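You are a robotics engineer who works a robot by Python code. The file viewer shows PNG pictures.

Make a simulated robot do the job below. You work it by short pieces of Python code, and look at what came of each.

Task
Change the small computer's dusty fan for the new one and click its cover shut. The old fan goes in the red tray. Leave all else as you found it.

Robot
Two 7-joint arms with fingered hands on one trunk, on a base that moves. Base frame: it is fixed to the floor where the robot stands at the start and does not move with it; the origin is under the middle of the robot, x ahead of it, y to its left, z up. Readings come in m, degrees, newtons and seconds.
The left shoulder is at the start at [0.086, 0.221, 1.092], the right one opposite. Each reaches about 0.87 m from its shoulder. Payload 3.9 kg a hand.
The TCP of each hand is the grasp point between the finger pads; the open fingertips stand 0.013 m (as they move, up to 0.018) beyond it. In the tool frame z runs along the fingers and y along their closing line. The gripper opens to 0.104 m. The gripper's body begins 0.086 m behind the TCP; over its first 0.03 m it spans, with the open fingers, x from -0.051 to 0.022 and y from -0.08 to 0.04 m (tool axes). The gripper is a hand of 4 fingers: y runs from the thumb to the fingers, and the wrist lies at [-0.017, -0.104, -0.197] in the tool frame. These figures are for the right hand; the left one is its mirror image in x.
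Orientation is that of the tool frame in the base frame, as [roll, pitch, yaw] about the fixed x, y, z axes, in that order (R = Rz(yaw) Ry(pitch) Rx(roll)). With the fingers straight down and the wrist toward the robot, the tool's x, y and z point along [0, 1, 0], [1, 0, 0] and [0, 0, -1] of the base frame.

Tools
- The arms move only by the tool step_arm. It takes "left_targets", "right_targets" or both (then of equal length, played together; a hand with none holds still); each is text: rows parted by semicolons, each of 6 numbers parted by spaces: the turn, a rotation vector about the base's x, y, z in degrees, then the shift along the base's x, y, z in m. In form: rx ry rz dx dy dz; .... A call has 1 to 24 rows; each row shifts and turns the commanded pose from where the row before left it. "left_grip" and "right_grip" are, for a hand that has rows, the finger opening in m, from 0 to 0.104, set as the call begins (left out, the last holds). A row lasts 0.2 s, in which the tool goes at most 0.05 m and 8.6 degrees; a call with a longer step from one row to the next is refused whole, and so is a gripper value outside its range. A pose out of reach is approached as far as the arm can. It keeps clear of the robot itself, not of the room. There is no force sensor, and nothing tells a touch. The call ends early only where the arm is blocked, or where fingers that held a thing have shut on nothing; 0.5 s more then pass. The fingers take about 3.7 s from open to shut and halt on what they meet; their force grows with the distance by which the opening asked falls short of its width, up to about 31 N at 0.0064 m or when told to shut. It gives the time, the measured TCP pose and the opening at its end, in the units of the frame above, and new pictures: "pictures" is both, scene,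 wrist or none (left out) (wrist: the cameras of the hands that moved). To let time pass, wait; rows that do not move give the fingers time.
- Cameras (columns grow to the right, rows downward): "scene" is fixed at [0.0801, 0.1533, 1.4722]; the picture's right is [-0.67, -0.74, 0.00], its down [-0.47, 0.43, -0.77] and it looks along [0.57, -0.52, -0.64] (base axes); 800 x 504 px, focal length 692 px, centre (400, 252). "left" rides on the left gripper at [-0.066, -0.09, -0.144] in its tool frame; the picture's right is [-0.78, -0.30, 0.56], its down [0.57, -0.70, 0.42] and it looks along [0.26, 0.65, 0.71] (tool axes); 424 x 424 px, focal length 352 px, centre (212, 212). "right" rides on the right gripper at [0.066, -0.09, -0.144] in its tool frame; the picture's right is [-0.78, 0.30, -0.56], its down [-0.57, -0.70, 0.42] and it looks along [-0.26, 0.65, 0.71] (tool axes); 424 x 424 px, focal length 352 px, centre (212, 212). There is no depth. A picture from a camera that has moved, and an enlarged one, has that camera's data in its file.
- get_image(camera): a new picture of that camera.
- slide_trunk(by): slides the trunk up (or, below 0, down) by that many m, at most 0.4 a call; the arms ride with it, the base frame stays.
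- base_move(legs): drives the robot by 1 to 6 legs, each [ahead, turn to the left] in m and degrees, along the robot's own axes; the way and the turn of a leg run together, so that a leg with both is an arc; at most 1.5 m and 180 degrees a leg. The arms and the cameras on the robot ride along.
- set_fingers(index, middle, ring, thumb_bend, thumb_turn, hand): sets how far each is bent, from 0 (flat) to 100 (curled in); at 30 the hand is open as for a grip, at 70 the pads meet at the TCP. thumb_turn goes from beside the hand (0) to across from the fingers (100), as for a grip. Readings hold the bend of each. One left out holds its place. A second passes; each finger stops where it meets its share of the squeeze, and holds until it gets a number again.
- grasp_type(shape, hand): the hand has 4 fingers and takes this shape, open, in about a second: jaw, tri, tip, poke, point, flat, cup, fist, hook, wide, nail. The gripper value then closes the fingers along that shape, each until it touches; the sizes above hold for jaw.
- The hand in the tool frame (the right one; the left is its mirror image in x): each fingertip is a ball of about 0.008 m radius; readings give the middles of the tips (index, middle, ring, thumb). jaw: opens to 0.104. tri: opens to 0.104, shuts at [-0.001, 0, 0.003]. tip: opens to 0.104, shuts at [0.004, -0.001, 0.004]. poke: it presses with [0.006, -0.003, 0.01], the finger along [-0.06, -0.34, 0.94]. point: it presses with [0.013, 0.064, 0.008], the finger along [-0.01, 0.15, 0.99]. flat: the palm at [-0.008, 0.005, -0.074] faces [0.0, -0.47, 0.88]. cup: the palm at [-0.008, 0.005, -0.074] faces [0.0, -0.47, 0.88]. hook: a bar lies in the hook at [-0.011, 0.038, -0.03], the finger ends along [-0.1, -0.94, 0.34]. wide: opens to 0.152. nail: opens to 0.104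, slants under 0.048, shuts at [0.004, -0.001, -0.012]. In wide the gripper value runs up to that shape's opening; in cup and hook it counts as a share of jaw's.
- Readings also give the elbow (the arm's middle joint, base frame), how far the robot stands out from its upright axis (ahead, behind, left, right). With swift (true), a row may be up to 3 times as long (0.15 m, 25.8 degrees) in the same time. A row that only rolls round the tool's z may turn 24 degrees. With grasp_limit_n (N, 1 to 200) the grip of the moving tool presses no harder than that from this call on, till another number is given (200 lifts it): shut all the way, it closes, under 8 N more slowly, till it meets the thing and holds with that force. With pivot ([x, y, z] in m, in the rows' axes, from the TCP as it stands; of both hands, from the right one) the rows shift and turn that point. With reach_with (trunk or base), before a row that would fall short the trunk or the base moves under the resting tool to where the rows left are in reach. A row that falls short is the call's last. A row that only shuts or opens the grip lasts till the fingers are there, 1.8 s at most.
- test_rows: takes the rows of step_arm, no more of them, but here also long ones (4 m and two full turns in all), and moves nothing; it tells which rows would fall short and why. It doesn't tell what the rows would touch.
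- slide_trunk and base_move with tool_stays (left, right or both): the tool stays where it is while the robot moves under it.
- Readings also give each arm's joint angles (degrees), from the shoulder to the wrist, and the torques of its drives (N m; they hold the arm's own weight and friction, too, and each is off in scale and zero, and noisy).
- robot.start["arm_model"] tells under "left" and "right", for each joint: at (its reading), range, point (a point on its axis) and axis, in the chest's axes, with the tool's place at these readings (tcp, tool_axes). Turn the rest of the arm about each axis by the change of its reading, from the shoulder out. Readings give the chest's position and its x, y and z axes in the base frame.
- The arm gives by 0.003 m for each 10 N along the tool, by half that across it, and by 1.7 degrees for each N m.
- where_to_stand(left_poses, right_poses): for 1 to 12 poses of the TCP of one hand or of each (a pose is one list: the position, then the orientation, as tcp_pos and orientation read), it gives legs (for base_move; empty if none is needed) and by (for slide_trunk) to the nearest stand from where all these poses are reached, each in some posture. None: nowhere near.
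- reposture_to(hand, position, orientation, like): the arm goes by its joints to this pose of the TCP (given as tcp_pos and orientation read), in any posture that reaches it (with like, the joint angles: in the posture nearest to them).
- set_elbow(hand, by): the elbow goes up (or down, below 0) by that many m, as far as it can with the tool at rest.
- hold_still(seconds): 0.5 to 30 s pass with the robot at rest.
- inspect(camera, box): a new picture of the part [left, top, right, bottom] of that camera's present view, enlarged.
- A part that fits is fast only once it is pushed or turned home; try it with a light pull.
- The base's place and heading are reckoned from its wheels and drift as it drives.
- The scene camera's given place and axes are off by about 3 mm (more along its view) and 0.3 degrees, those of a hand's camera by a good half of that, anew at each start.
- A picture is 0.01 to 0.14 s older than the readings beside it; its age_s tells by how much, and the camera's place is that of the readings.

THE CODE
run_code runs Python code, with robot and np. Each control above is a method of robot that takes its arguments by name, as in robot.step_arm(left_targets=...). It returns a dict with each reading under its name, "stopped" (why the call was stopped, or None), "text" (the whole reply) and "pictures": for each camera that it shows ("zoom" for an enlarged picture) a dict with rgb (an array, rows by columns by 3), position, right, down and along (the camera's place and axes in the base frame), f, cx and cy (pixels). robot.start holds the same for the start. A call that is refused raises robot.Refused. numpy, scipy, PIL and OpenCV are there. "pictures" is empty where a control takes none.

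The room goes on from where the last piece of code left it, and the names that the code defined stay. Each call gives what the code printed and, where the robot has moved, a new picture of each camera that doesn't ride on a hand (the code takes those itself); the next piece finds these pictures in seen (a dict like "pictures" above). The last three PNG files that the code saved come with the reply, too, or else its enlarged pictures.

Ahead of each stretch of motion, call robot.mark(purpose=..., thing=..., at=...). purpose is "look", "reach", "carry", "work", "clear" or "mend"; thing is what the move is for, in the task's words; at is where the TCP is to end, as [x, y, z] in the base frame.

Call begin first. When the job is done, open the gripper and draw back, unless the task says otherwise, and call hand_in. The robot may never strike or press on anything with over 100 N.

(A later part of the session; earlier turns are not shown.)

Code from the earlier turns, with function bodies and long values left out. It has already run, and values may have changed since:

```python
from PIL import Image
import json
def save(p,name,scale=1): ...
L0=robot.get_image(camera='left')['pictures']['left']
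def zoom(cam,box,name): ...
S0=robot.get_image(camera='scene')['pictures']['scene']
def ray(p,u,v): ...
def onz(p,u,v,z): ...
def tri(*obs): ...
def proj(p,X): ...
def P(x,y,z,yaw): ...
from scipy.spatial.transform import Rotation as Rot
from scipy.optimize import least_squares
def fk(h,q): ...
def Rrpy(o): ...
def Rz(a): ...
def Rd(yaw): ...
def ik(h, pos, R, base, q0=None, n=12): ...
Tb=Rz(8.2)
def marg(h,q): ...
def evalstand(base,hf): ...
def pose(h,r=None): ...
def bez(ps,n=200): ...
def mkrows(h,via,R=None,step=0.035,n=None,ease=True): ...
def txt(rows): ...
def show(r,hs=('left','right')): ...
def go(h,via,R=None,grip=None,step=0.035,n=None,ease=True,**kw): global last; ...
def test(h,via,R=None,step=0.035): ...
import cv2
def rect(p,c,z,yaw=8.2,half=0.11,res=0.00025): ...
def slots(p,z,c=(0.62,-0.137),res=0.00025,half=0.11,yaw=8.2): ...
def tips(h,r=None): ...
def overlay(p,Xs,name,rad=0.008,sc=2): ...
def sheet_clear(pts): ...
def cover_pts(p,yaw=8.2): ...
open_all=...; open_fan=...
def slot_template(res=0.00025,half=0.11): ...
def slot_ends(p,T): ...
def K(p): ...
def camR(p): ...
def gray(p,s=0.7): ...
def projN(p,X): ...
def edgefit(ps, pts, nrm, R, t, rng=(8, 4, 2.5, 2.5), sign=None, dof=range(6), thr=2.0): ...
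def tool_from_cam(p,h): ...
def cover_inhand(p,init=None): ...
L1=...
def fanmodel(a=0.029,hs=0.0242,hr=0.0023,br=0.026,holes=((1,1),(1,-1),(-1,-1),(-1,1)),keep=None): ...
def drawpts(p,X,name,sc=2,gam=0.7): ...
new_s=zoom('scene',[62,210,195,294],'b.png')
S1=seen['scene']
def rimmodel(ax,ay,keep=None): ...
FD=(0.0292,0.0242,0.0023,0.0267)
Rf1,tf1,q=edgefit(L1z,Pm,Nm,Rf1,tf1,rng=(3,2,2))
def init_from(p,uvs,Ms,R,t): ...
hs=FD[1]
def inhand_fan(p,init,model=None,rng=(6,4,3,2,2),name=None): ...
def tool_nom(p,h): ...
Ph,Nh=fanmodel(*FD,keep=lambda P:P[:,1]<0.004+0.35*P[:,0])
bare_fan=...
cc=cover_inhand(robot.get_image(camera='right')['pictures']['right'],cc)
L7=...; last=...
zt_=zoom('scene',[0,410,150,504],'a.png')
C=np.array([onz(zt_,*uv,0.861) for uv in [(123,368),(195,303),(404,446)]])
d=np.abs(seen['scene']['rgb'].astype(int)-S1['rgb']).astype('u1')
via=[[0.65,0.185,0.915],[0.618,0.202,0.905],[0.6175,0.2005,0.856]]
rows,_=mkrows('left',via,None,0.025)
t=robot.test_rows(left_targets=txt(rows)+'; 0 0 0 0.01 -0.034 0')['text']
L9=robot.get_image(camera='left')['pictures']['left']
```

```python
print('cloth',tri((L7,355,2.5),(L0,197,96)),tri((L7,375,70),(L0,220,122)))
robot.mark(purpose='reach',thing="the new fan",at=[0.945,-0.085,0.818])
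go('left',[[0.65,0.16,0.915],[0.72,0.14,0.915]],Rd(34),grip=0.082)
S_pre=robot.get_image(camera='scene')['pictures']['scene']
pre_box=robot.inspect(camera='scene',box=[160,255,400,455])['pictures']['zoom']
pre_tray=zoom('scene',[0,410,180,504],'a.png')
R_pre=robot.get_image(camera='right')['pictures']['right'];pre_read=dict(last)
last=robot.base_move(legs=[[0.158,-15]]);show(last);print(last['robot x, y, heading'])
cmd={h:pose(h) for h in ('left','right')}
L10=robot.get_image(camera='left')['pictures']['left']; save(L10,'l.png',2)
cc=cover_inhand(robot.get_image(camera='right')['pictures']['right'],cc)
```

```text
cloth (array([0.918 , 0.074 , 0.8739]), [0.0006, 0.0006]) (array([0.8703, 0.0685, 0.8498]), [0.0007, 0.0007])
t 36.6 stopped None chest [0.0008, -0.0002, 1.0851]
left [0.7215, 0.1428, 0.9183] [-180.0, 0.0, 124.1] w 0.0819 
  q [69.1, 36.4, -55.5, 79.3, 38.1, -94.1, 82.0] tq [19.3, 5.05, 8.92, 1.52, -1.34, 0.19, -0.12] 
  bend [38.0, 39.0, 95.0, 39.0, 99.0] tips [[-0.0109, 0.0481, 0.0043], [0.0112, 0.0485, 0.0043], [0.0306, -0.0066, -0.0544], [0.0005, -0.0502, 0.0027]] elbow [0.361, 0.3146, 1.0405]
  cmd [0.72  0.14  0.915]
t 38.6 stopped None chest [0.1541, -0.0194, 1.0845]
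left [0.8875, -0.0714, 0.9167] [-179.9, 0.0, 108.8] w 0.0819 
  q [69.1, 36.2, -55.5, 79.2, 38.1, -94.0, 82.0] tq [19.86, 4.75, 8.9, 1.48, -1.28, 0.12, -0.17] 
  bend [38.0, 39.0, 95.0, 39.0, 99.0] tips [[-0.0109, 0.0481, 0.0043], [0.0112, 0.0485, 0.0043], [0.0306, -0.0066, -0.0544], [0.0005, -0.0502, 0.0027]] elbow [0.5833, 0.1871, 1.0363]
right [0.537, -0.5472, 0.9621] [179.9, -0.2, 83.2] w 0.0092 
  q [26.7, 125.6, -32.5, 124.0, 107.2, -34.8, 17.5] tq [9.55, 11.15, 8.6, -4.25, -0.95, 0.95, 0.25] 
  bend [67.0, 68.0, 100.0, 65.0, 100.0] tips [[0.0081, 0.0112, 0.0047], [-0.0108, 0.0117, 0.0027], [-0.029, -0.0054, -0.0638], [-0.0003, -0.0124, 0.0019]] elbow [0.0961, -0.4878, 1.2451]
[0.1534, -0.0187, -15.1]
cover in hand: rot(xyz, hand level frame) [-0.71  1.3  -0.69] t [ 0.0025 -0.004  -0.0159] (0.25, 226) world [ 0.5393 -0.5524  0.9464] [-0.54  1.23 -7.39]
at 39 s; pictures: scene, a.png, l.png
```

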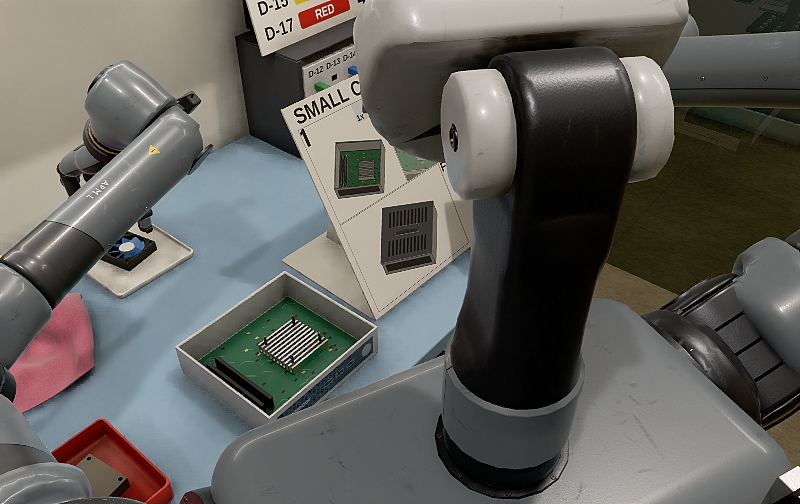

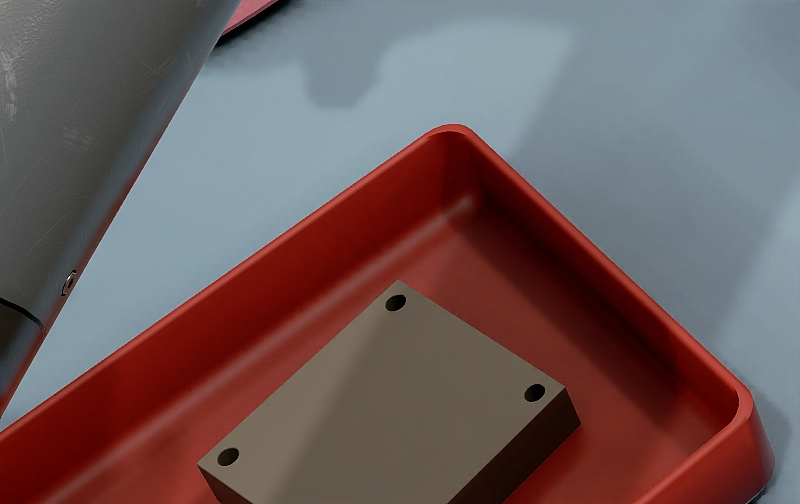

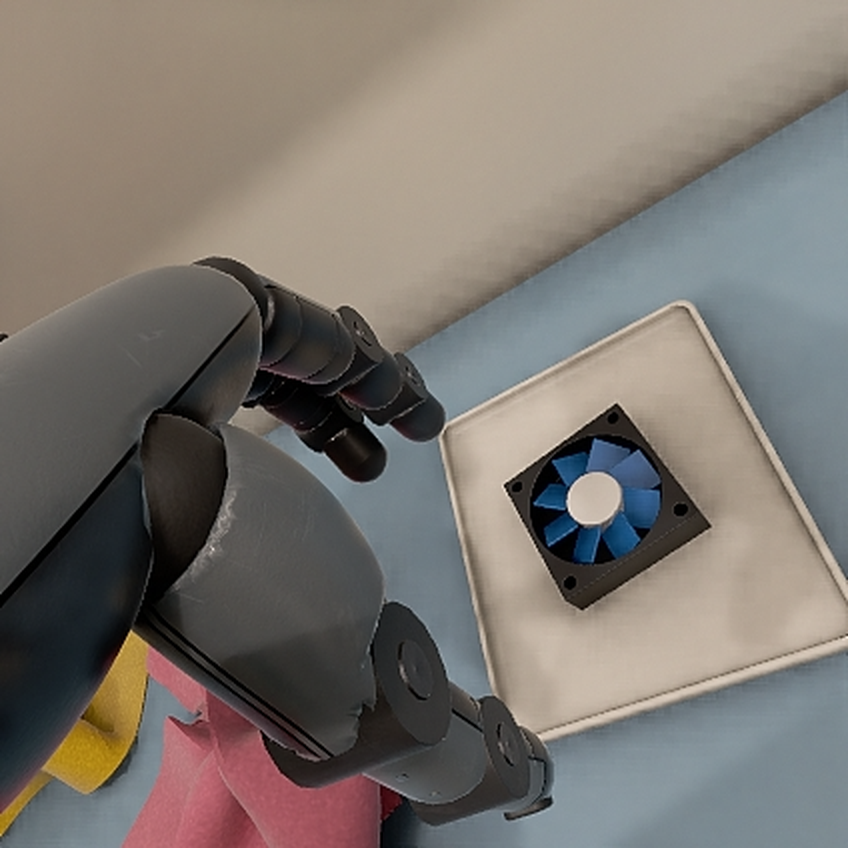

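```python
L10z=robot.inspect(camera='left',box=[240,190,370,320])['pictures']['zoom']
Pa,Na=fanmodel(*FD)
Ri,ti=init_from(L10,np.array([(517,486),(613,417),(680,509),(570,583)])/2,[[hs,hs,0],[hs,-hs,0],[-hs,-hs,0],[-hs,hs,0]],Rz(20),np.array([.945,-.085,.816]))
Rn,tn,q=edgefit(L10z,Pa,Na,Ri,ti,rng=(4,3,2,2));print(ti,tn,Rot.from_matrix(Rn).as_rotvec(degrees=True),q)
drawpts(L10z,Pa@Rn.T+tn,'a.png',gam=0.55)
Rt,tt=tool_nom(L10z,'left');print('tool',tt,Rot.from_matrix(Rt@Rd(0).T).as_rotvec(degrees=True))
H=np.array([onz(new_s,*uv,0.8195) for uv in [(243,245),(387,138),(531,193),(389,303)]]);print(H.mean(0),np.linalg.norm(H-np.roll(H,1,0),axis=1))
```

```text
[ 0.9419 -0.0824  0.8171] [ 0.9422 -0.0821  0.816 ] [ 0.0369  0.1304 20.6954] (0.13, 204)
tool [ 0.8876 -0.0715  0.9162] [ 0.0054 -0.0088 18.7072]
[ 0.9531 -0.0868  0.8195] [0.0485 0.0487 0.0487 0.0486]
at 39 s; pictures: a.png
```

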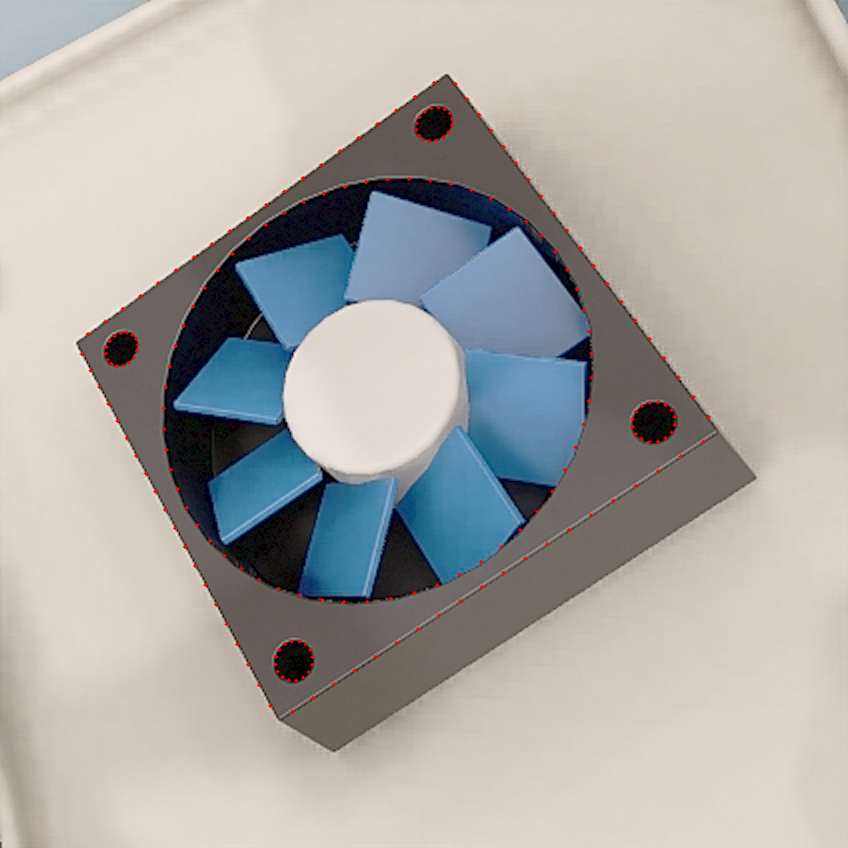

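```python
import re
cmd['left']=(tt.copy(),Rd(18.75))
via=[[0.935,-0.08,0.905],[0.9428,-0.0808,0.87],[0.9428,-0.0808,0.8175]]
rows,_=mkrows('left',via,Rd(20.2),0.022);t=robot.test_rows(left_targets=txt(rows))['text'];print(len(rows),t)
ft=np.array(json.loads(t[t.index('[['):t.index(']]')+2]));mid=((ft[0]+ft[1])/2+ft[3])/2;print(mid)
if 'every row' in t and np.linalg.norm(mid[:2]-via[-1][:2])<0.005:
    robot.mark(purpose='reach',thing="the new fan",at=[0.9428,-0.0808,0.816])
    go('left',via,Rd(20.2),step=0.022)
    L11=robot.get_image(camera='left')['pictures']['left']; save(L11,'l.png',2)
    L11z=robot.inspect(camera='left',box=[130,180,330,380])['pictures']['zoom']
    Rt,tt=tool_nom(L11,'left');f11=inhand_fan(L11,(Rt.T@Rn,Rt.T@(tn-tt)),rng=(6,4,3,2));f11=inhand_fan(L11z,f11,name='a.png')
```

```text
8 every row is in reach
left fingertips at the last pose, as now bent (base frame): [[0.991, -0.075, 0.813], [0.984, -0.054, 0.813], [0.925, -0.056, 0.872], [0.895, -0.099, 0.815]]
[ 0.9413 -0.0818  0.814 ]
t 40.9 stopped None chest [0.1537, -0.0204, 1.0838]
left [0.943, -0.0835, 0.8177] [179.9, -0.3, 110.2] w 0.0819 
  q [69.5, 23.7, -61.4, 51.8, 34.7, -77.0, 79.6] tq [20.95, 5.18, 6.71, 1.75, -1.24, 0.06, -0.15] 
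  bend [38.0, 39.0, 95.0, 39.0, 99.0] tips [[-0.0109, 0.0481, 0.0043], [0.0112, 0.0485, 0.0043], [0.0306, -0.0066, -0.0544], [0.0005, -0.0502, 0.0027]] elbow [0.5756, 0.1269, 1.0149]
  cmd [ 0.9428 -0.0808  0.8175]
fan in hand: rot [-0.21  0.15  0.65] t [-0.0018  0.0005 -0.0019] (0.15, 106) world [ 0.9422 -0.0821  0.8154] [-0.    0.   20.78]
fan in hand: rot [-0.19  0.28  0.66] t [-0.0022  0.0002 -0.001 ] (0.15, 107) world [ 0.942  -0.0825  0.8162] [-0.01  0.13 20.79]
at 41 s; pictures: scene, l.png, a.png
```

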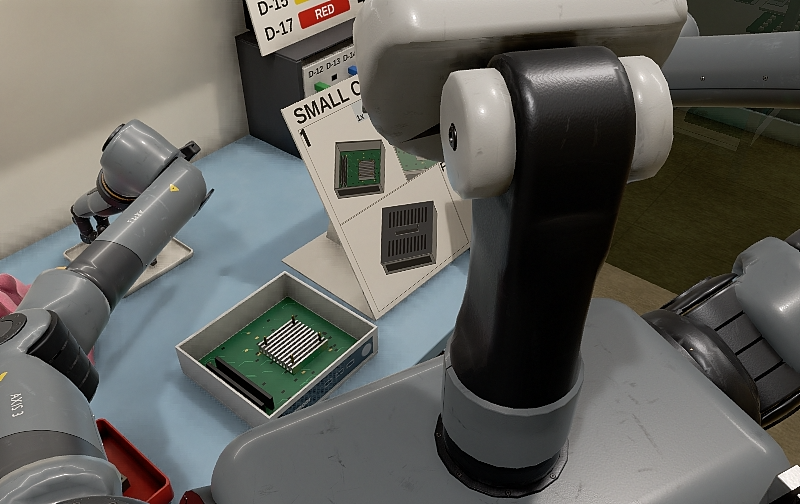

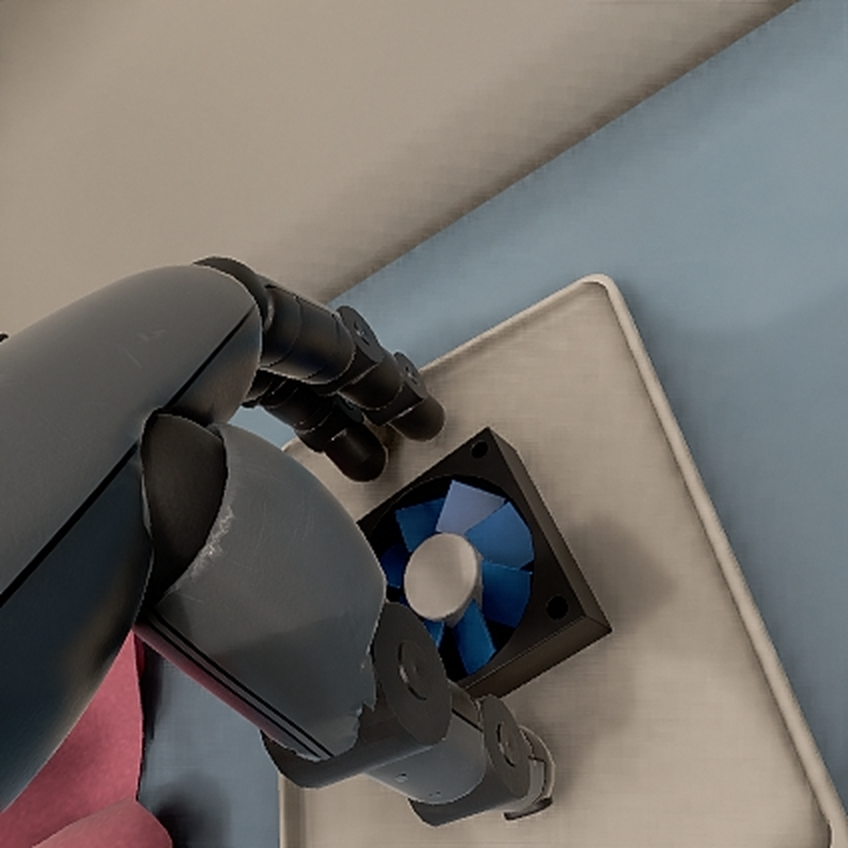

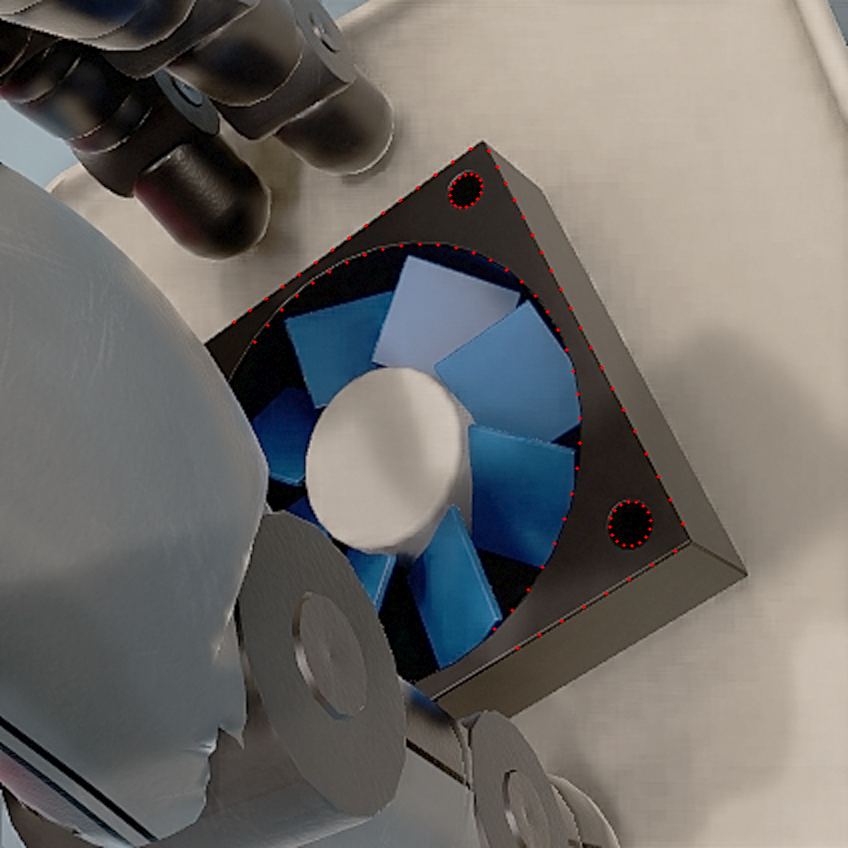

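```python
p1=cmd['left'][0]+Rz(20.2)@[-0.0003,0.001,-0.0023]
rows=np.zeros((6,6));rows[0,3:]=rows[1,3:]=(p1-cmd['left'][0])/2
last=robot.step_arm(left_targets=txt(rows[:4]),left_grip=0.0,grasp_limit_n=22);cmd['left']=(p1,cmd['left'][1]);show(last,('left',))
L12=robot.get_image(camera='left')['pictures']['left']
L12z=robot.inspect(camera='left',box=[130,180,330,380])['pictures']['zoom']
f12=inhand_fan(L12,f11,rng=(6,4,3,2));f12=inhand_fan(L12z,f12,name='a.png')
```

```text
t 42.2 stopped None chest [0.1535, -0.0203, 1.0838]
left [0.9419, -0.0818, 0.8173] [179.9, -0.3, 110.2] w 0.0572 
  q [69.0, 24.1, -61.3, 52.8, 34.4, -77.2, 79.9] tq [20.06, 4.71, 6.36, 1.67, -1.0, 0.07, -0.15] 
  bend [48.0, 50.0, 95.0, 47.0, 100.0] tips [[-0.0104, 0.0367, 0.0034], [0.0117, 0.0344, 0.0036], [0.0306, -0.0066, -0.0544], [0.0001, -0.0377, 0.0029]] elbow [0.5753, 0.1282, 1.0144]
fan in hand: rot [2.27 8.52 2.69] t [-0.0143 -0.0065  0.0222] (0.32, 88) world [ 0.9297 -0.0922  0.8384] [ 1.06  8.74 22.87]
fan in hand: rot [0.12 3.8  1.46] t [-0.0064 -0.0038  0.0098] (0.46, 88) world [ 0.9363 -0.0869  0.8261] [-0.23  3.68 21.67]
at 42 s; pictures: scene, a.png
```

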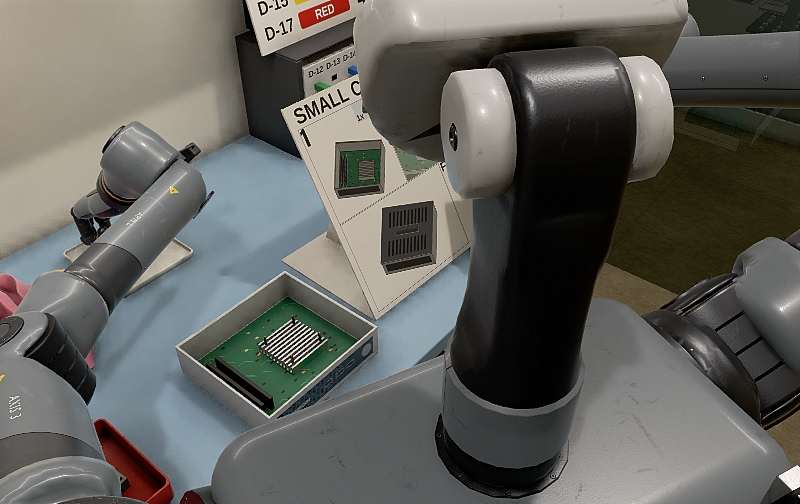

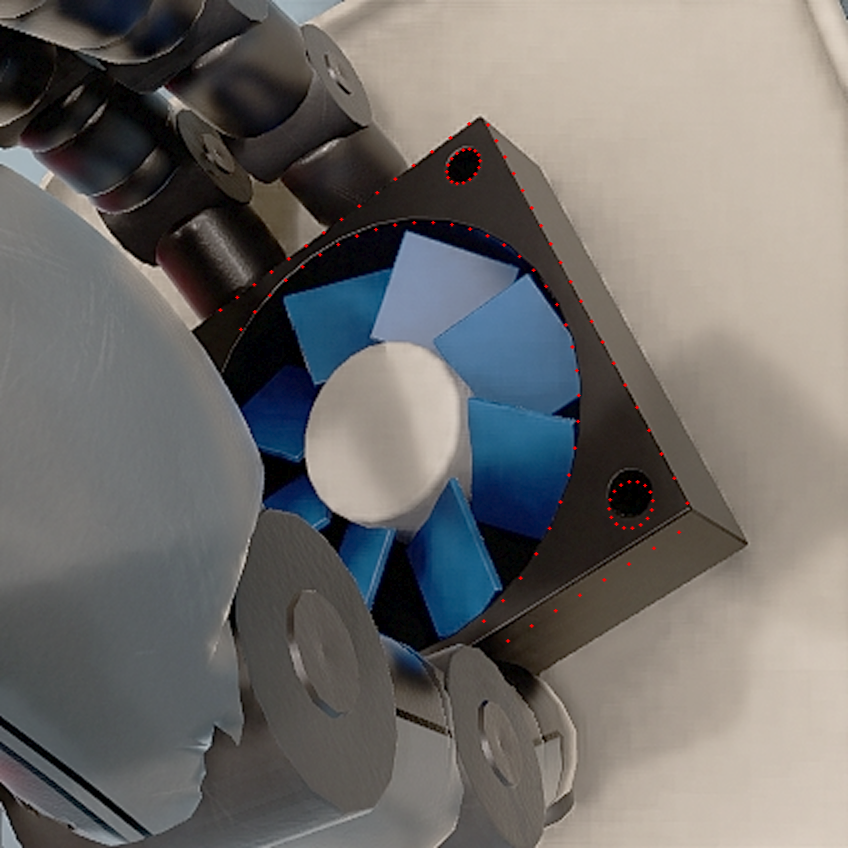

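```python
def fan_auto(p,prev,name=None):
    Rt,tt=tool_nom(p,'left');R=Rt@prev[0];t=Rt@prev[1]+tt
    Ms=np.array([[hs,-hs,0],[-hs,-hs,0]]);uv=projN(p,Ms@R.T+t);g=np.log(gray(p)+8)
    sc=p['f']/750;d=cv2.GaussianBlur(g,(0,0),5*sc);out=[];w=int(18*sc)
    for u,v in uv:
        u=int(u);v=int(v);sub=d[v-w:v+w,u-w:u+w];j,i=np.unravel_index(sub.argmin(),sub.shape);out.append((u-w+i+.5,v-w+j+.5))
    f=lambda x:np.r_[(projN(p,Ms@(Rz(x[3])@R).T+x[:3])-np.array(out)).ravel(),(x[2]-t[2])*500]
    s=least_squares(f,np.r_[t,0]);R=Rz(s.x[3])@R;t=s.x[:3]
    return inhand_fan(p,(Rt.T@R,Rt.T@(t-tt)),rng=(4,3,2,2),name=name)
f12=fan_auto(L12z,f11)
via=[p1+[0,0,0.085],[0.86,-0.10,0.925],[0.63,-0.15,0.93],[0.621,-0.153,0.872]]
rows,end=mkrows('left',via,Rd(8.3),0.03);rows=np.vstack([np.zeros((2,6)),rows])
t=robot.test_rows(left_targets=txt(rows)+'; 0 0 0 0 0 -0.045')['text'];print(len(rows),t)
if 'every row' in t:
    robot.mark(purpose='carry',thing="the new fan",at=[0.621,-0.153,0.835])
    last=robot.step_arm(left_targets=txt(rows));cmd['left']=end;show(last)
    L13=robot.get_image(camera='left')['pictures']['left']; save(L13,'l.png',2)
    L13z=robot.inspect(camera='left',box=[130,180,330,380])['pictures']['zoom']
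    f13=fan_auto(L13z,f12,'a.png')
    L13b=robot.inspect(camera='left',box=[184,170,424,410])['pictures']['zoom']; save(L13b,'b.png',2)
```

```text
fan in hand: rot [-0.13  0.1   0.98] t [-0.     -0.0015  0.0003] (0.23, 107) world [ 0.9415 -0.0824  0.8165] [ 0.17 -0.02 21.18]
19 every row is in reach
left fingertips at the last pose, as now bent (base frame): [[0.657, -0.159, 0.823], [0.652, -0.138, 0.823], [0.609, -0.125, 0.881], [0.583, -0.159, 0.824]]
t 46.5 stopped None chest [0.154, -0.019, 1.086]
left [0.6202, -0.155, 0.8732] [-179.9, -0.1, 98.5] w 0.0488 
  q [78.1, 40.4, -79.2, 125.3, 50.5, -104.8, 121.6] tq [14.68, 3.07, 9.92, 0.01, -1.24, -0.36, -0.21] 
  bend [50.0, 51.0, 100.0, 52.0, 100.0] tips [[-0.01, 0.0337, 0.0041], [0.0109, 0.0331, 0.0042], [0.0303, -0.0047, -0.0632], [0.0001, -0.035, 0.003]] elbow [0.5877, 0.1934, 1.0782]
right [0.5381, -0.5481, 0.9607] [179.8, -0.2, 83.0] w 0.0092 
  q [26.6, 125.6, -32.6, 124.0, 106.9, -34.6, 17.6] tq [8.94, 10.48, 8.53, -4.21, -0.89, 0.91, 0.22] 
  bend [67.0, 68.0, 100.0, 65.0, 100.0] tips [[0.0081, 0.0112, 0.0047], [-0.0108, 0.0117, 0.0027], [-0.029, -0.0054, -0.0638], [-0.0003, -0.0124, 0.0019]] elbow [0.0979, -0.4885, 1.2462]
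fan in hand: rot [-0.44 -0.85 -0.03] t [ 0.0011 -0.0008 -0.0012] (0.23, 107) world [ 0.6214 -0.154   0.871 ] [-0.26 -0.79  8.41]
at 46 s; pictures: scene, l.png, a.png, b.png
```

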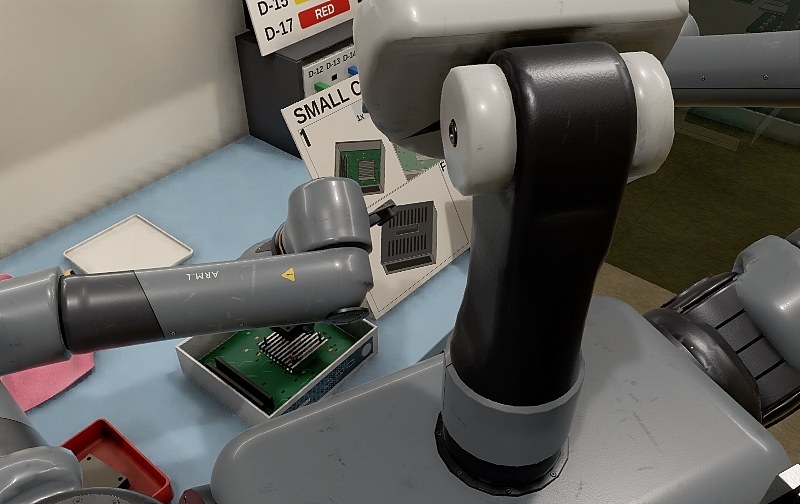

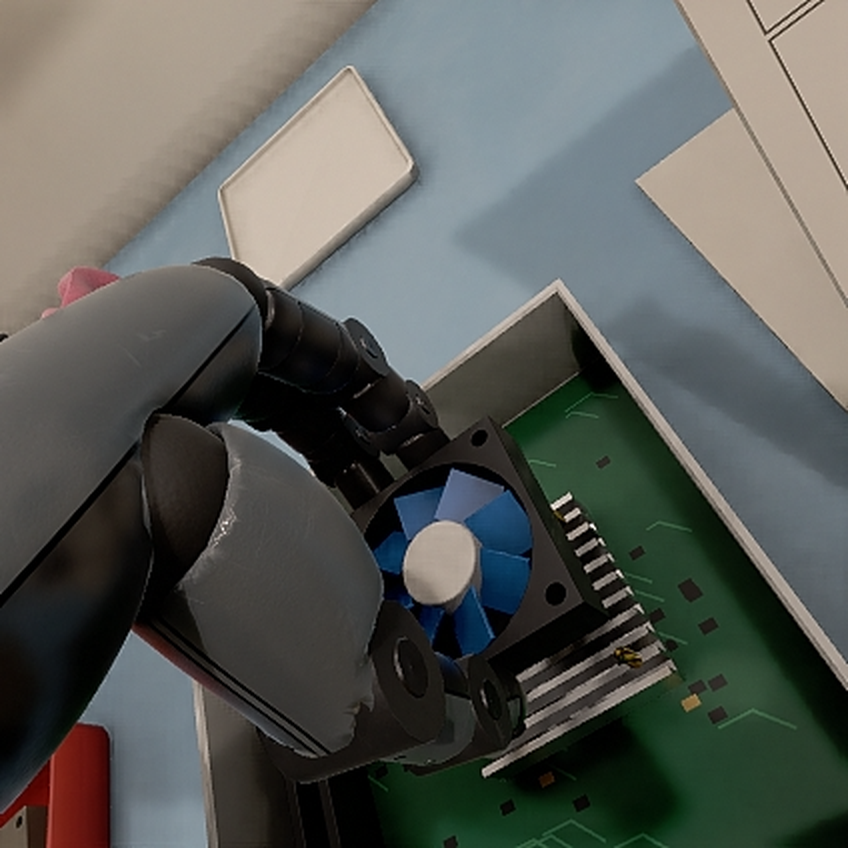

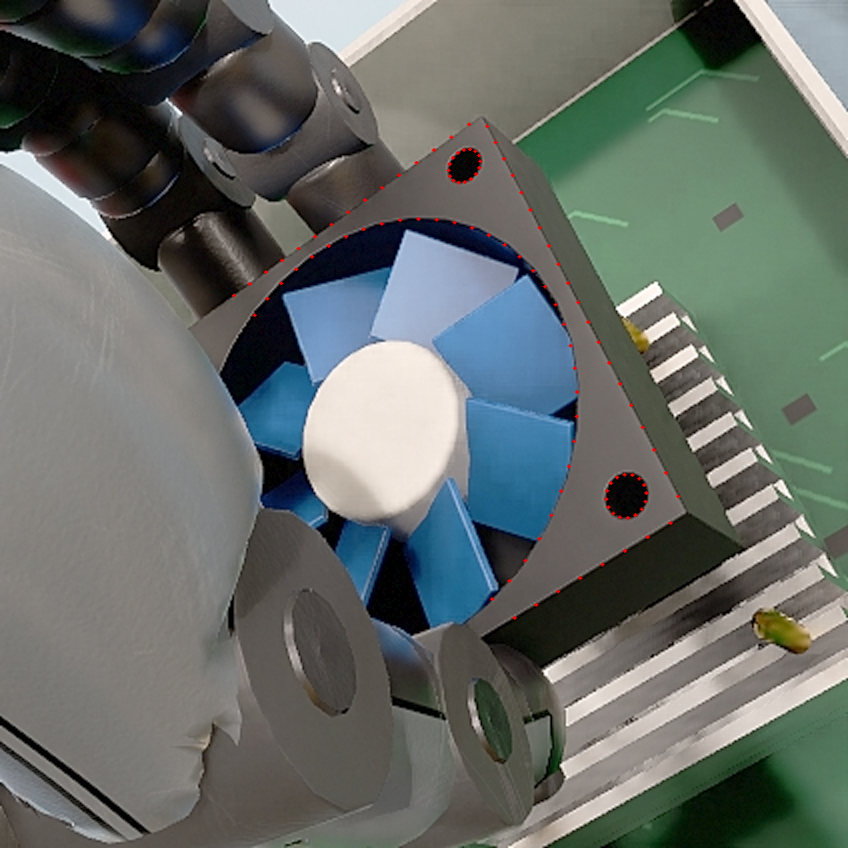

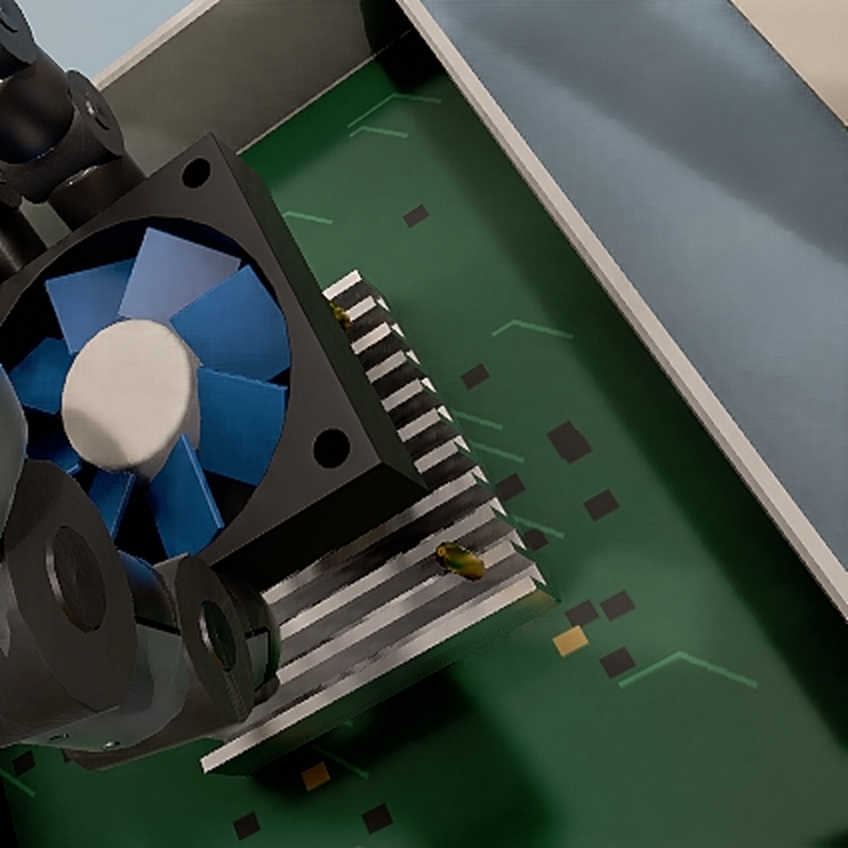

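```python
S13=zoom('scene',[225,295,358,379],'a.png')
def chipc(p,uv,r):
    im=p['rgb'].astype('f4');c=np.array(uv,float)
    for _ in range(3):
        x0,y0=int(c[0]-r),int(c[1]-r)
        if x0<0 or y0<0 or x0+2*r+1>im.shape[1] or y0+2*r+1>im.shape[0]: return None
        s=im[y0:y0+2*r+1,x0:x0+2*r+1];g=(s[...,1]-s[...,0])
        bg=np.median(np.r_[g[0],g[-1],g[:,0],g[:,-1]]);fg=np.percentile(g,8)
        if bg-fg<8: return None
        w=np.clip(((bg-g)/(bg-fg)-0.25)/0.5,0,1)
        n,l=cv2.connectedComponents((w>0.02).astype('u1'));k=l[r,r]
        if k==0:
            k=np.argmax(np.bincount(l.ravel())[1:])+1
        w=w*(l==k);Y,X=np.mgrid[:2*r+1,:2*r+1];c=np.array([x0+(w*X).sum()/w.sum()+.5,y0+(w*Y).sum()/w.sum()+.5])
    return c
chipS=dict(c1=(428,127),c2=(261,153),y2=(191,257),big=(598,230),c3=(632,256),c4=(659,302),y3=(634,329),c6=(668,330),y4=(472,463),c7=(529,465))
RfS,tfS,q=edgefit(open_fan,*fanmodel(*FD),Rz(8.39),np.array([0.6222,-0.156,0.8386]),rng=(3,2,2),dof=[0,1,2,3,4]);print(tfS,Rot.from_matrix(RfS).as_rotvec(degrees=True),q)
def sub(p,R,t):  # camera expressed in the seat frame
    d=dict(p);M=R.T@camR(p);d.update(position=R.T@(p['position']-t),right=M[:,0],down=M[:,1],along=M[:,2]);return d
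cS=sub(bare_fan,RfS,tfS);c1_=sub(L1,Rf1,tf1)
chipL1=dict(c1=(608,462),c2=(518,463),y2=(465,530),big=(690,581),c3=(709,615),c4=(716,667),y3=(692,688),c6=(718,698),c7=(590,782))
for k,v in chipL1.items():
    a=chipc(bare_fan,chipS[k],20 if k=='big' else 14);b=chipc(L1,np.array(v)/2,8 if k=='big' else 6);print(k,a,b,tri((cS,*a),(c1_,*b)))
print('pins',[onz(cS,*uv,-0.002) for uv in [(239.5,249),(407,124),(567,226.5),(400.5,359)]])
print('sink',[onz(cS,*uv,-0.016) for uv in [(199,298),(404,442),(619,267)]])
```

```text
[ 0.6222 -0.156   0.8386] [ 0.1156 -0.2123  8.3914] (0.14, 196)
c1 [417.7618 131.8852] [304.2265 231.3635] (array([ 0.0446, -0.0437, -0.033 ]), [0.0005, 0.0005])
c2 [262.1    153.4379] [259.2635 231.7461] (array([ 0.0645, -0.0146, -0.0298]), [0.0001, 0.0001])
y2 [191.9659 257.1108] [232.92   265.1347] (array([ 0.0527,  0.0167, -0.0298]), [0.0, 0.0])
big [598.1246 230.1498] [345.6603 291.539 ] (array([-0.0101, -0.0455, -0.0298]), [0.0, 0.0])
c3 [631.596  256.4306] [354.184  307.9311] (array([-0.0212, -0.0445, -0.0298]), [0.0, 0.0])
c4 [659.1801 302.7311] [358.1797 334.5366] (array([-0.0354, -0.0382, -0.0295]), [0.0001, 0.0001])
y3 [634.7895 325.7921] [346.8523 342.2818] (array([-0.036 , -0.0301, -0.0296]), [0.0, 0.0])
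c6 [668.4012 329.85  ] [358.5391 349.4021] (array([-0.0423, -0.0338, -0.0297]), [0.0, 0.0])
c7 [529.4424 465.295 ] [295.0867 391.6031] (array([-0.0461,  0.012 , -0.0296]), [0.0, 0.0])
pins [array([ 0.0241,  0.0243, -0.002 ]), array([ 0.024, -0.024, -0.002]), array([-0.0243, -0.0241, -0.002 ]), array([-0.0242,  0.0242, -0.002 ])]
sink [array([ 0.0314,  0.0314, -0.016 ]), array([-0.031 ,  0.0316, -0.016 ]), array([-0.031 , -0.0316, -0.016 ])]
at 46 s; pictures: a.png
```

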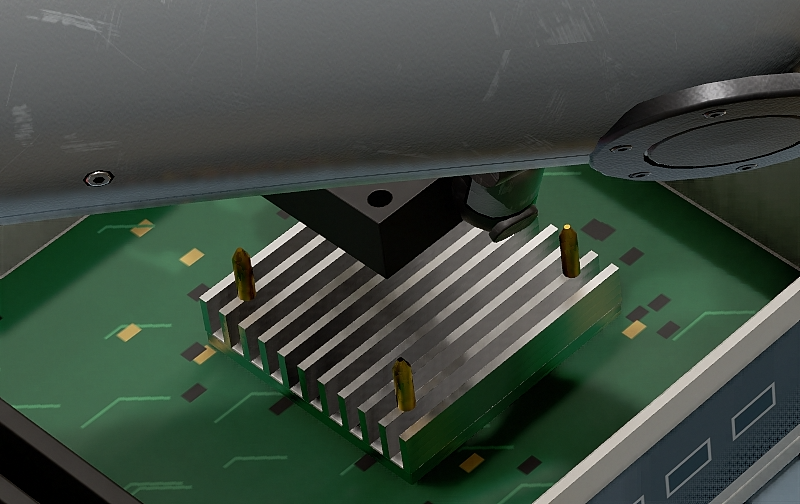

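```python
ZB=-0.0297
CH={}
for k in ('c2','y2','big','c3','c4','c6','c7'): CH[k]=onz(cS,*chipc(bare_fan,chipS[k],20 if k=='big' else 14),ZB)
CH['c1']=onz(c1_,304.23,231.36,ZB);CH['c9']=onz(c1_,*chipc(L1,(320.5,274),6),ZB);CH['c10']=onz(c1_,*chipc(L1,(233,411.5),6),ZB)
CH['y4']=onz(cS,*chipc(bare_fan,chipS['y4'],14),ZB)
print(CH)
rimc=tri((sub(open_all,RfS,tfS),413,40),(c1_,283,144.5));print(rimc)
def seat_pose(ps,R,t,names,extra=()):
    for it in range(3):
        obs=[]
        for p in ps:
            for k in names:
                X=CH[k]@R.T+t;uv=projN(p,X);r=int(round((0.0045 if k=='big' else 0.0034)*p['f']/((X-p['position'])@p['along'])))+(2 if it==0 else 0)
                c=chipc(p,uv,r)
                if c is not None and np.linalg.norm(c-uv)<r: obs.append((p,CH[k],c,k))
        obs+=list(extra)
        def f(x):
            Rn=Rot.from_rotvec(x[:3]).as_matrix()@R
            tilt=Rot.from_matrix(Rn@Rf1.T).as_rotvec(degrees=True)[:2]
            return np.r_[np.concatenate([projN(p,X@Rn.T+t+x[3:])-c for p,X,c,k in obs]),tilt*1.2]
        s=least_squares(f,np.zeros(6),loss='cauchy',f_scale=0.5,x_scale=0.01);R=Rot.from_rotvec(s.x[:3]).as_matrix()@R;t=t+s.x[3:]
    print('seat',t,Rot.from_matrix(R).as_rotvec(degrees=True).round(2),[(o[3],round(float(e),2)) for o,e in zip(obs,np.linalg.norm(s.fun[:-2].reshape(-1,2),axis=1))])
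    return R,t
Ri,ti=init_from(L13,np.array([(602,461),(690,590),(718,715),(581,803)])/2,[CH[k] for k in ('c1','big','c6','c7')],Rf1,tf1)
Rs,ts=seat_pose([L13,L13b],Ri,ti,['c1','c9','big','c3','c4','c6','c7','y4'],extra=[(L13,rimc[0],np.array([279,139.3]),'rim')])
TH=0.0158
def bottom(sides,lo=-0.027,hi=0.027,n=14):
    P_=[];N_=[];a=FD[0]
    for nx,ny in sides:
        for s in np.linspace(lo,hi,n): P_.append([nx*a+(s if nx==0 else 0),ny*a+(s if ny==0 else 0),-TH]);N_.append([nx,ny,0])
    return np.array(P_),np.array(N_,float)
cS13=sub(S13,RfS,tfS);cL13=sub(L13z,Rs,ts)
zA=zoom('left',[200,190,290,280],'a.png');zB=zoom('left',[240,260,330,350],'b.png')
for p,n in ((zA,'a.png'),(zB,'b.png')): drawpts(p,np.zeros((0,3)),n,gam=0.55)
Image.fromarray((255*(S13['rgb'][160:300,240:480]/255.)**0.55).astype('u1')).resize((960,560),Image.BICUBIC).save('c.png')
```

```text
{'c2': array([ 0.0645, -0.0146, -0.0297]), 'y2': array([ 0.0526,  0.0168, -0.0297]), 'big': array([-0.0101, -0.0455, -0.0297]), 'c3': array([-0.0213, -0.0445, -0.0297]), 'c4': array([-0.0354, -0.0383, -0.0297]), 'c6': array([-0.0423, -0.0339, -0.0297]), 'c7': array([-0.046 ,  0.012 , -0.0297]), 'c1': array([ 0.0421, -0.0442, -0.0297]), 'c9': array([ 0.0082, -0.0378, -0.0297]), 'c10': array([-0.0347,  0.0559, -0.0297]), 'y4': array([-0.0363,  0.0191, -0.0297])}
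(array([ 0.0833, -0.0687,  0.0124]), [0.0002, 0.0002])
seat [ 0.6165 -0.1517  0.8336] [ 0.06 -0.19  8.63] [('c1', 0.13), ('c9', 0.05), ('big', 0.15), ('c3', 0.09), ('c4', 0.47), ('c6', 0.12), ('c7', 0.4), ('y4', 0.01), ('c1', 0.17), ('c9', 0.07), ('big', 0.11), ('c3', 0.08), ('c4', 0.1), ('c6', 0.08), ('c7', 0.09), ('y4', 0.15), ('rim', 0.88)]
at 46 s; pictures: a.png, b.png, c.png
```

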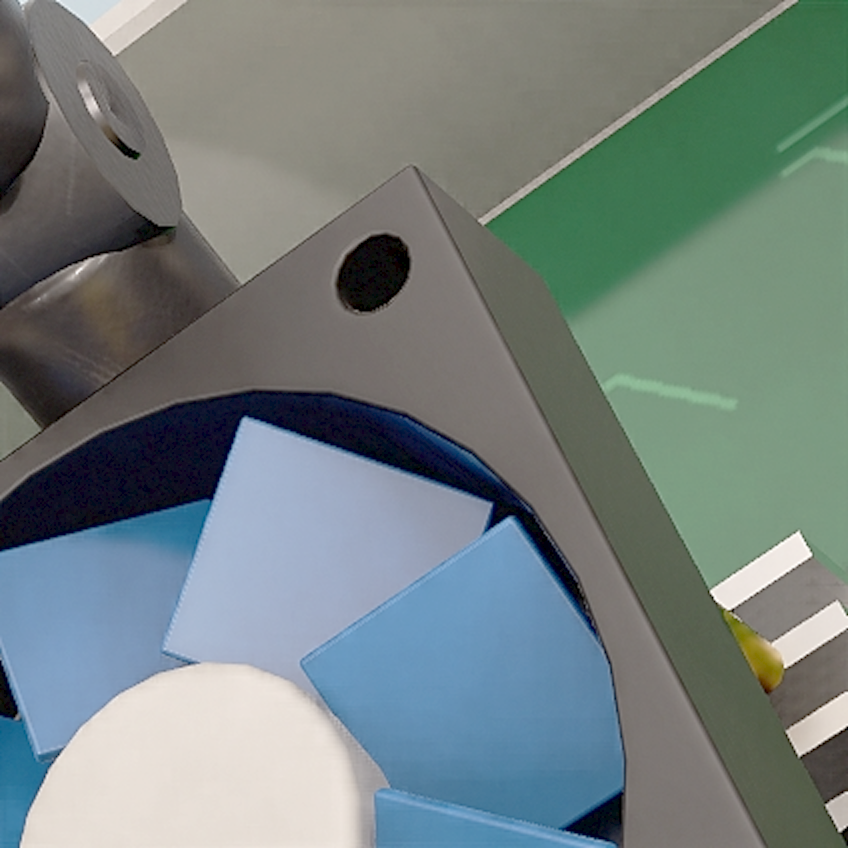

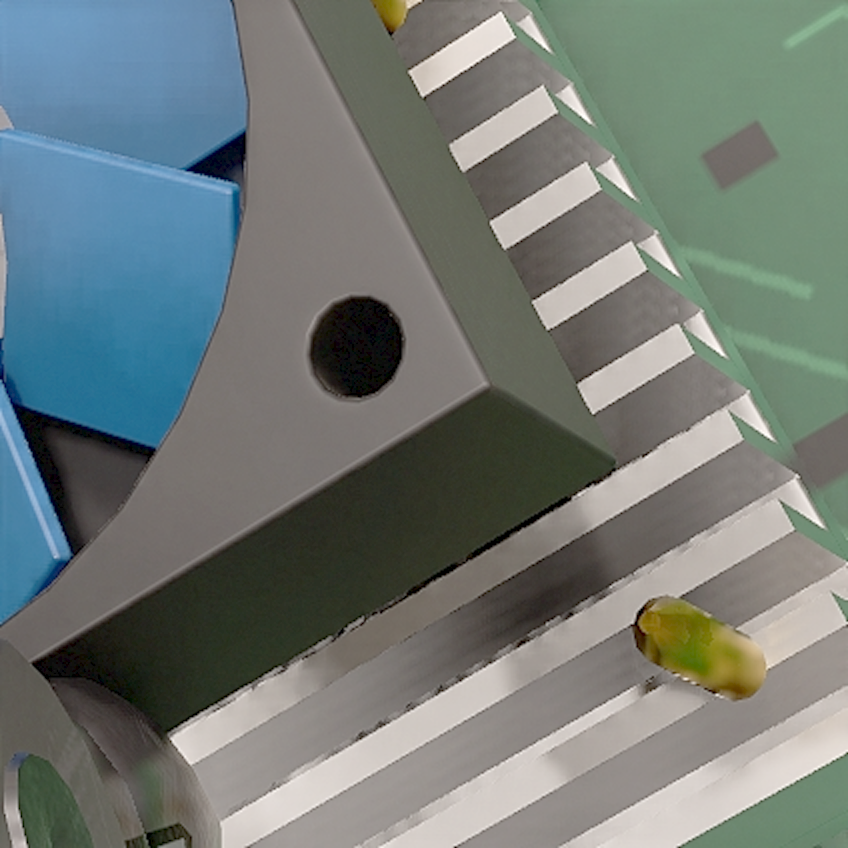

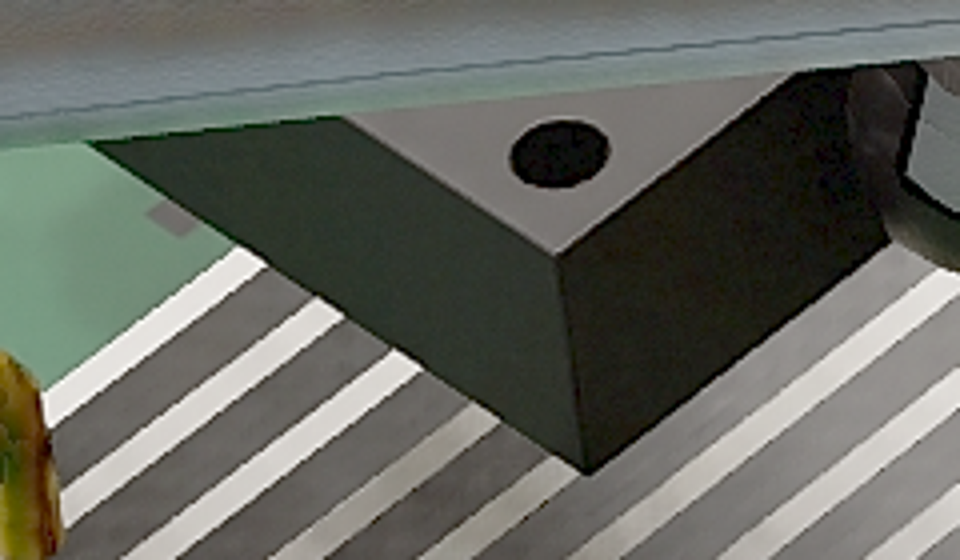

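```python
a=FD[0]-0.0001
cA=sub(zA,Rs,ts);cB=sub(zB,Rs,ts)
obs=[(cA,[hs,-hs,0],(373.5/2,274/2),2),(cA,[a,-a,0],(413/2,166/2),1),(cA,[a,-a,-TH],(541/2,273/2),.5),
     (cB,[-hs,-hs,0],(357/2,347.5/2),2),(cB,[-a,-a,0],(491/2,387/2),1),(cB,[-a,-a,-TH],(619/2,463/2),.7),
     (cS13,[-hs,hs,0],(240+559.5/4,160+154/4),3),(cS13,[-a,a,0],(240+558/4,160+259/4),2),(cS13,[-a,a,-TH],(240+588/4,160+476/4),2)]
def ptfit(obs,R,t):
    f=lambda x:np.concatenate([w*(projN(p,Rot.from_rotvec(x[:3]).as_matrix()@R@np.array(X)+t+x[3:])-uv) for p,X,uv,w in obs])
    s=least_squares(f,np.zeros(6),x_scale=0.01);print(s.fun.round(1));return Rot.from_rotvec(s.x[:3]).as_matrix()@R,t+s.x[3:]
Re,te=ptfit(obs,np.eye(3),np.array([.004,-.003,.037]));print('fan rel seat',te,Rot.from_matrix(Re).as_rotvec(degrees=True))
Re2,te2=ptfit(obs[:6],Re,te);print('L only',te2,Rot.from_matrix(Re2).as_rotvec(degrees=True))
print('pin tip check',projN(cB,np.array([-hs,-hs,-0.002]))*2,'seen about (650,622)')
Rt,tt=tool_nom(L13z,'left');fin=(Rt.T@Rs@Re,Rt.T@(Rs@te+ts-tt));print(Rd(0)@fin[1],Rot.from_matrix(Rd(0)@fin[0]).as_rotvec(degrees=True))
```

```text
[ 0.3 -0.3 -0.4 -1.1 -0.1  1.2  0.1  0.5 -0.1 -1.  -0.7  0.5  0.6  1.
 -0.6 -1.9  0.   1. ]
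fan rel seat [ 0.0037 -0.0034  0.0391] [0.3266 0.3242 0.044 ]
[ 0.3  0.2 -0.6 -1.   0.1  0.8  0.2  0.6 -0.3 -1.  -0.3 -0.2]
L only [ 0.0039 -0.0033  0.0386] [-0.0922  0.182   0.0194]
pin tip check [648.4234 621.3342] seen about (650,622)
[ 0.0002 -0.0013  0.0005] [0.2448 0.0491 0.232 ]
at 46 s; pictures: none, as the robot has not moved
```

```python
d=Rz(8.5)@np.array([-0.0037,0.0034,0.017-0.0391]);c0=cmd['left'][0]
go('left',[c0+d*[1,1,.4],c0+d],n=5)
def measure(tag=''):
    global Rs,ts,Lf,Lb,Lz,Sz
    Lf=robot.get_image(camera='left')['pictures']['left']
    Lb=robot.inspect(camera='left',box=[184,150,424,390])['pictures']['zoom']
    Lz=robot.inspect(camera='left',box=[130,180,330,380])['pictures']['zoom']
    Sz=robot.inspect(camera='scene',box=[225,295,358,379])['pictures']['zoom']
    Rs,ts=seat_pose([Lf],Rs,ts,['c1','c9','big','c3','c6','c7'])
    Rs,ts=seat_pose([Lf,Lb],Rs,ts,['c1','c9','big','c3','c4','c6','c7'])
    fan_auto(Lz,fin)
    Rt,tt=tool_nom(Lz,'left');R=Rs.T@Rt@fin[0];t=Rs.T@(Rt@fin[1]+tt-ts)
    print('fan rel seat (rigid grip)',t,Rot.from_matrix(R).as_rotvec(degrees=True).round(2))
    drawpts(sub(Lz,Rs,ts),Ph@R.T+t,'a.png',gam=0.6)
    X=np.vstack([Pa,bottom([(-1,0),(0,1)],-.029,.029)[0]])
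    drawpts(sub(Sz,RfS,tfS),X@R.T+t,'b.png',gam=0.6)
    return R,t
Re,te=measure()
```

```text
t 47.8 stopped None chest [0.1546, -0.0193, 1.0845]
left [0.6145, -0.1509, 0.8503] [-179.8, 0.0, 98.5] w 0.0488 
  q [79.8, 41.1, -84.4, 125.9, 50.0, -101.3, 124.7] tq [14.97, 2.77, 9.37, -0.06, -1.28, -0.46, -0.2] 
  bend [50.0, 51.0, 100.0, 52.0, 100.0] tips [[-0.01, 0.0337, 0.0041], [0.0109, 0.0331, 0.0042], [0.0303, -0.0047, -0.0632], [0.0001, -0.035, 0.003]] elbow [0.5875, 0.1945, 1.0811]
  cmd [ 0.6168 -0.1502  0.8499]
seat [ 0.6164 -0.1528  0.8342] [ 0.08 -0.11  8.76] [('c1', 0.12), ('c9', 0.14), ('big', 0.12), ('c3', 0.05), ('c6', 0.11)]
seat [ 0.6164 -0.1528  0.8342] [ 0.08 -0.07  8.76] [('c1', 0.14), ('c9', 0.13), ('big', 0.11), ('c3', 0.04), ('c4', 1.23), ('c6', 0.11), ('c1', 0.16), ('c9', 0.14), ('big', 0.14), ('c3', 0.11), ('c4', 0.04), ('c6', 0.03)]
fan in hand: rot [-0.42 -0.56  0.01] t [ 0.0008 -0.001  -0.0007] (0.15, 108) world [ 0.6172 -0.1515  0.8489] [-0.32 -0.37  8.51]
fan rel seat (rigid grip) [0.0004 0.0009 0.0158] [ 0.24  0.34 -0.03]
at 48 s; pictures: scene, a.png, b.png
```

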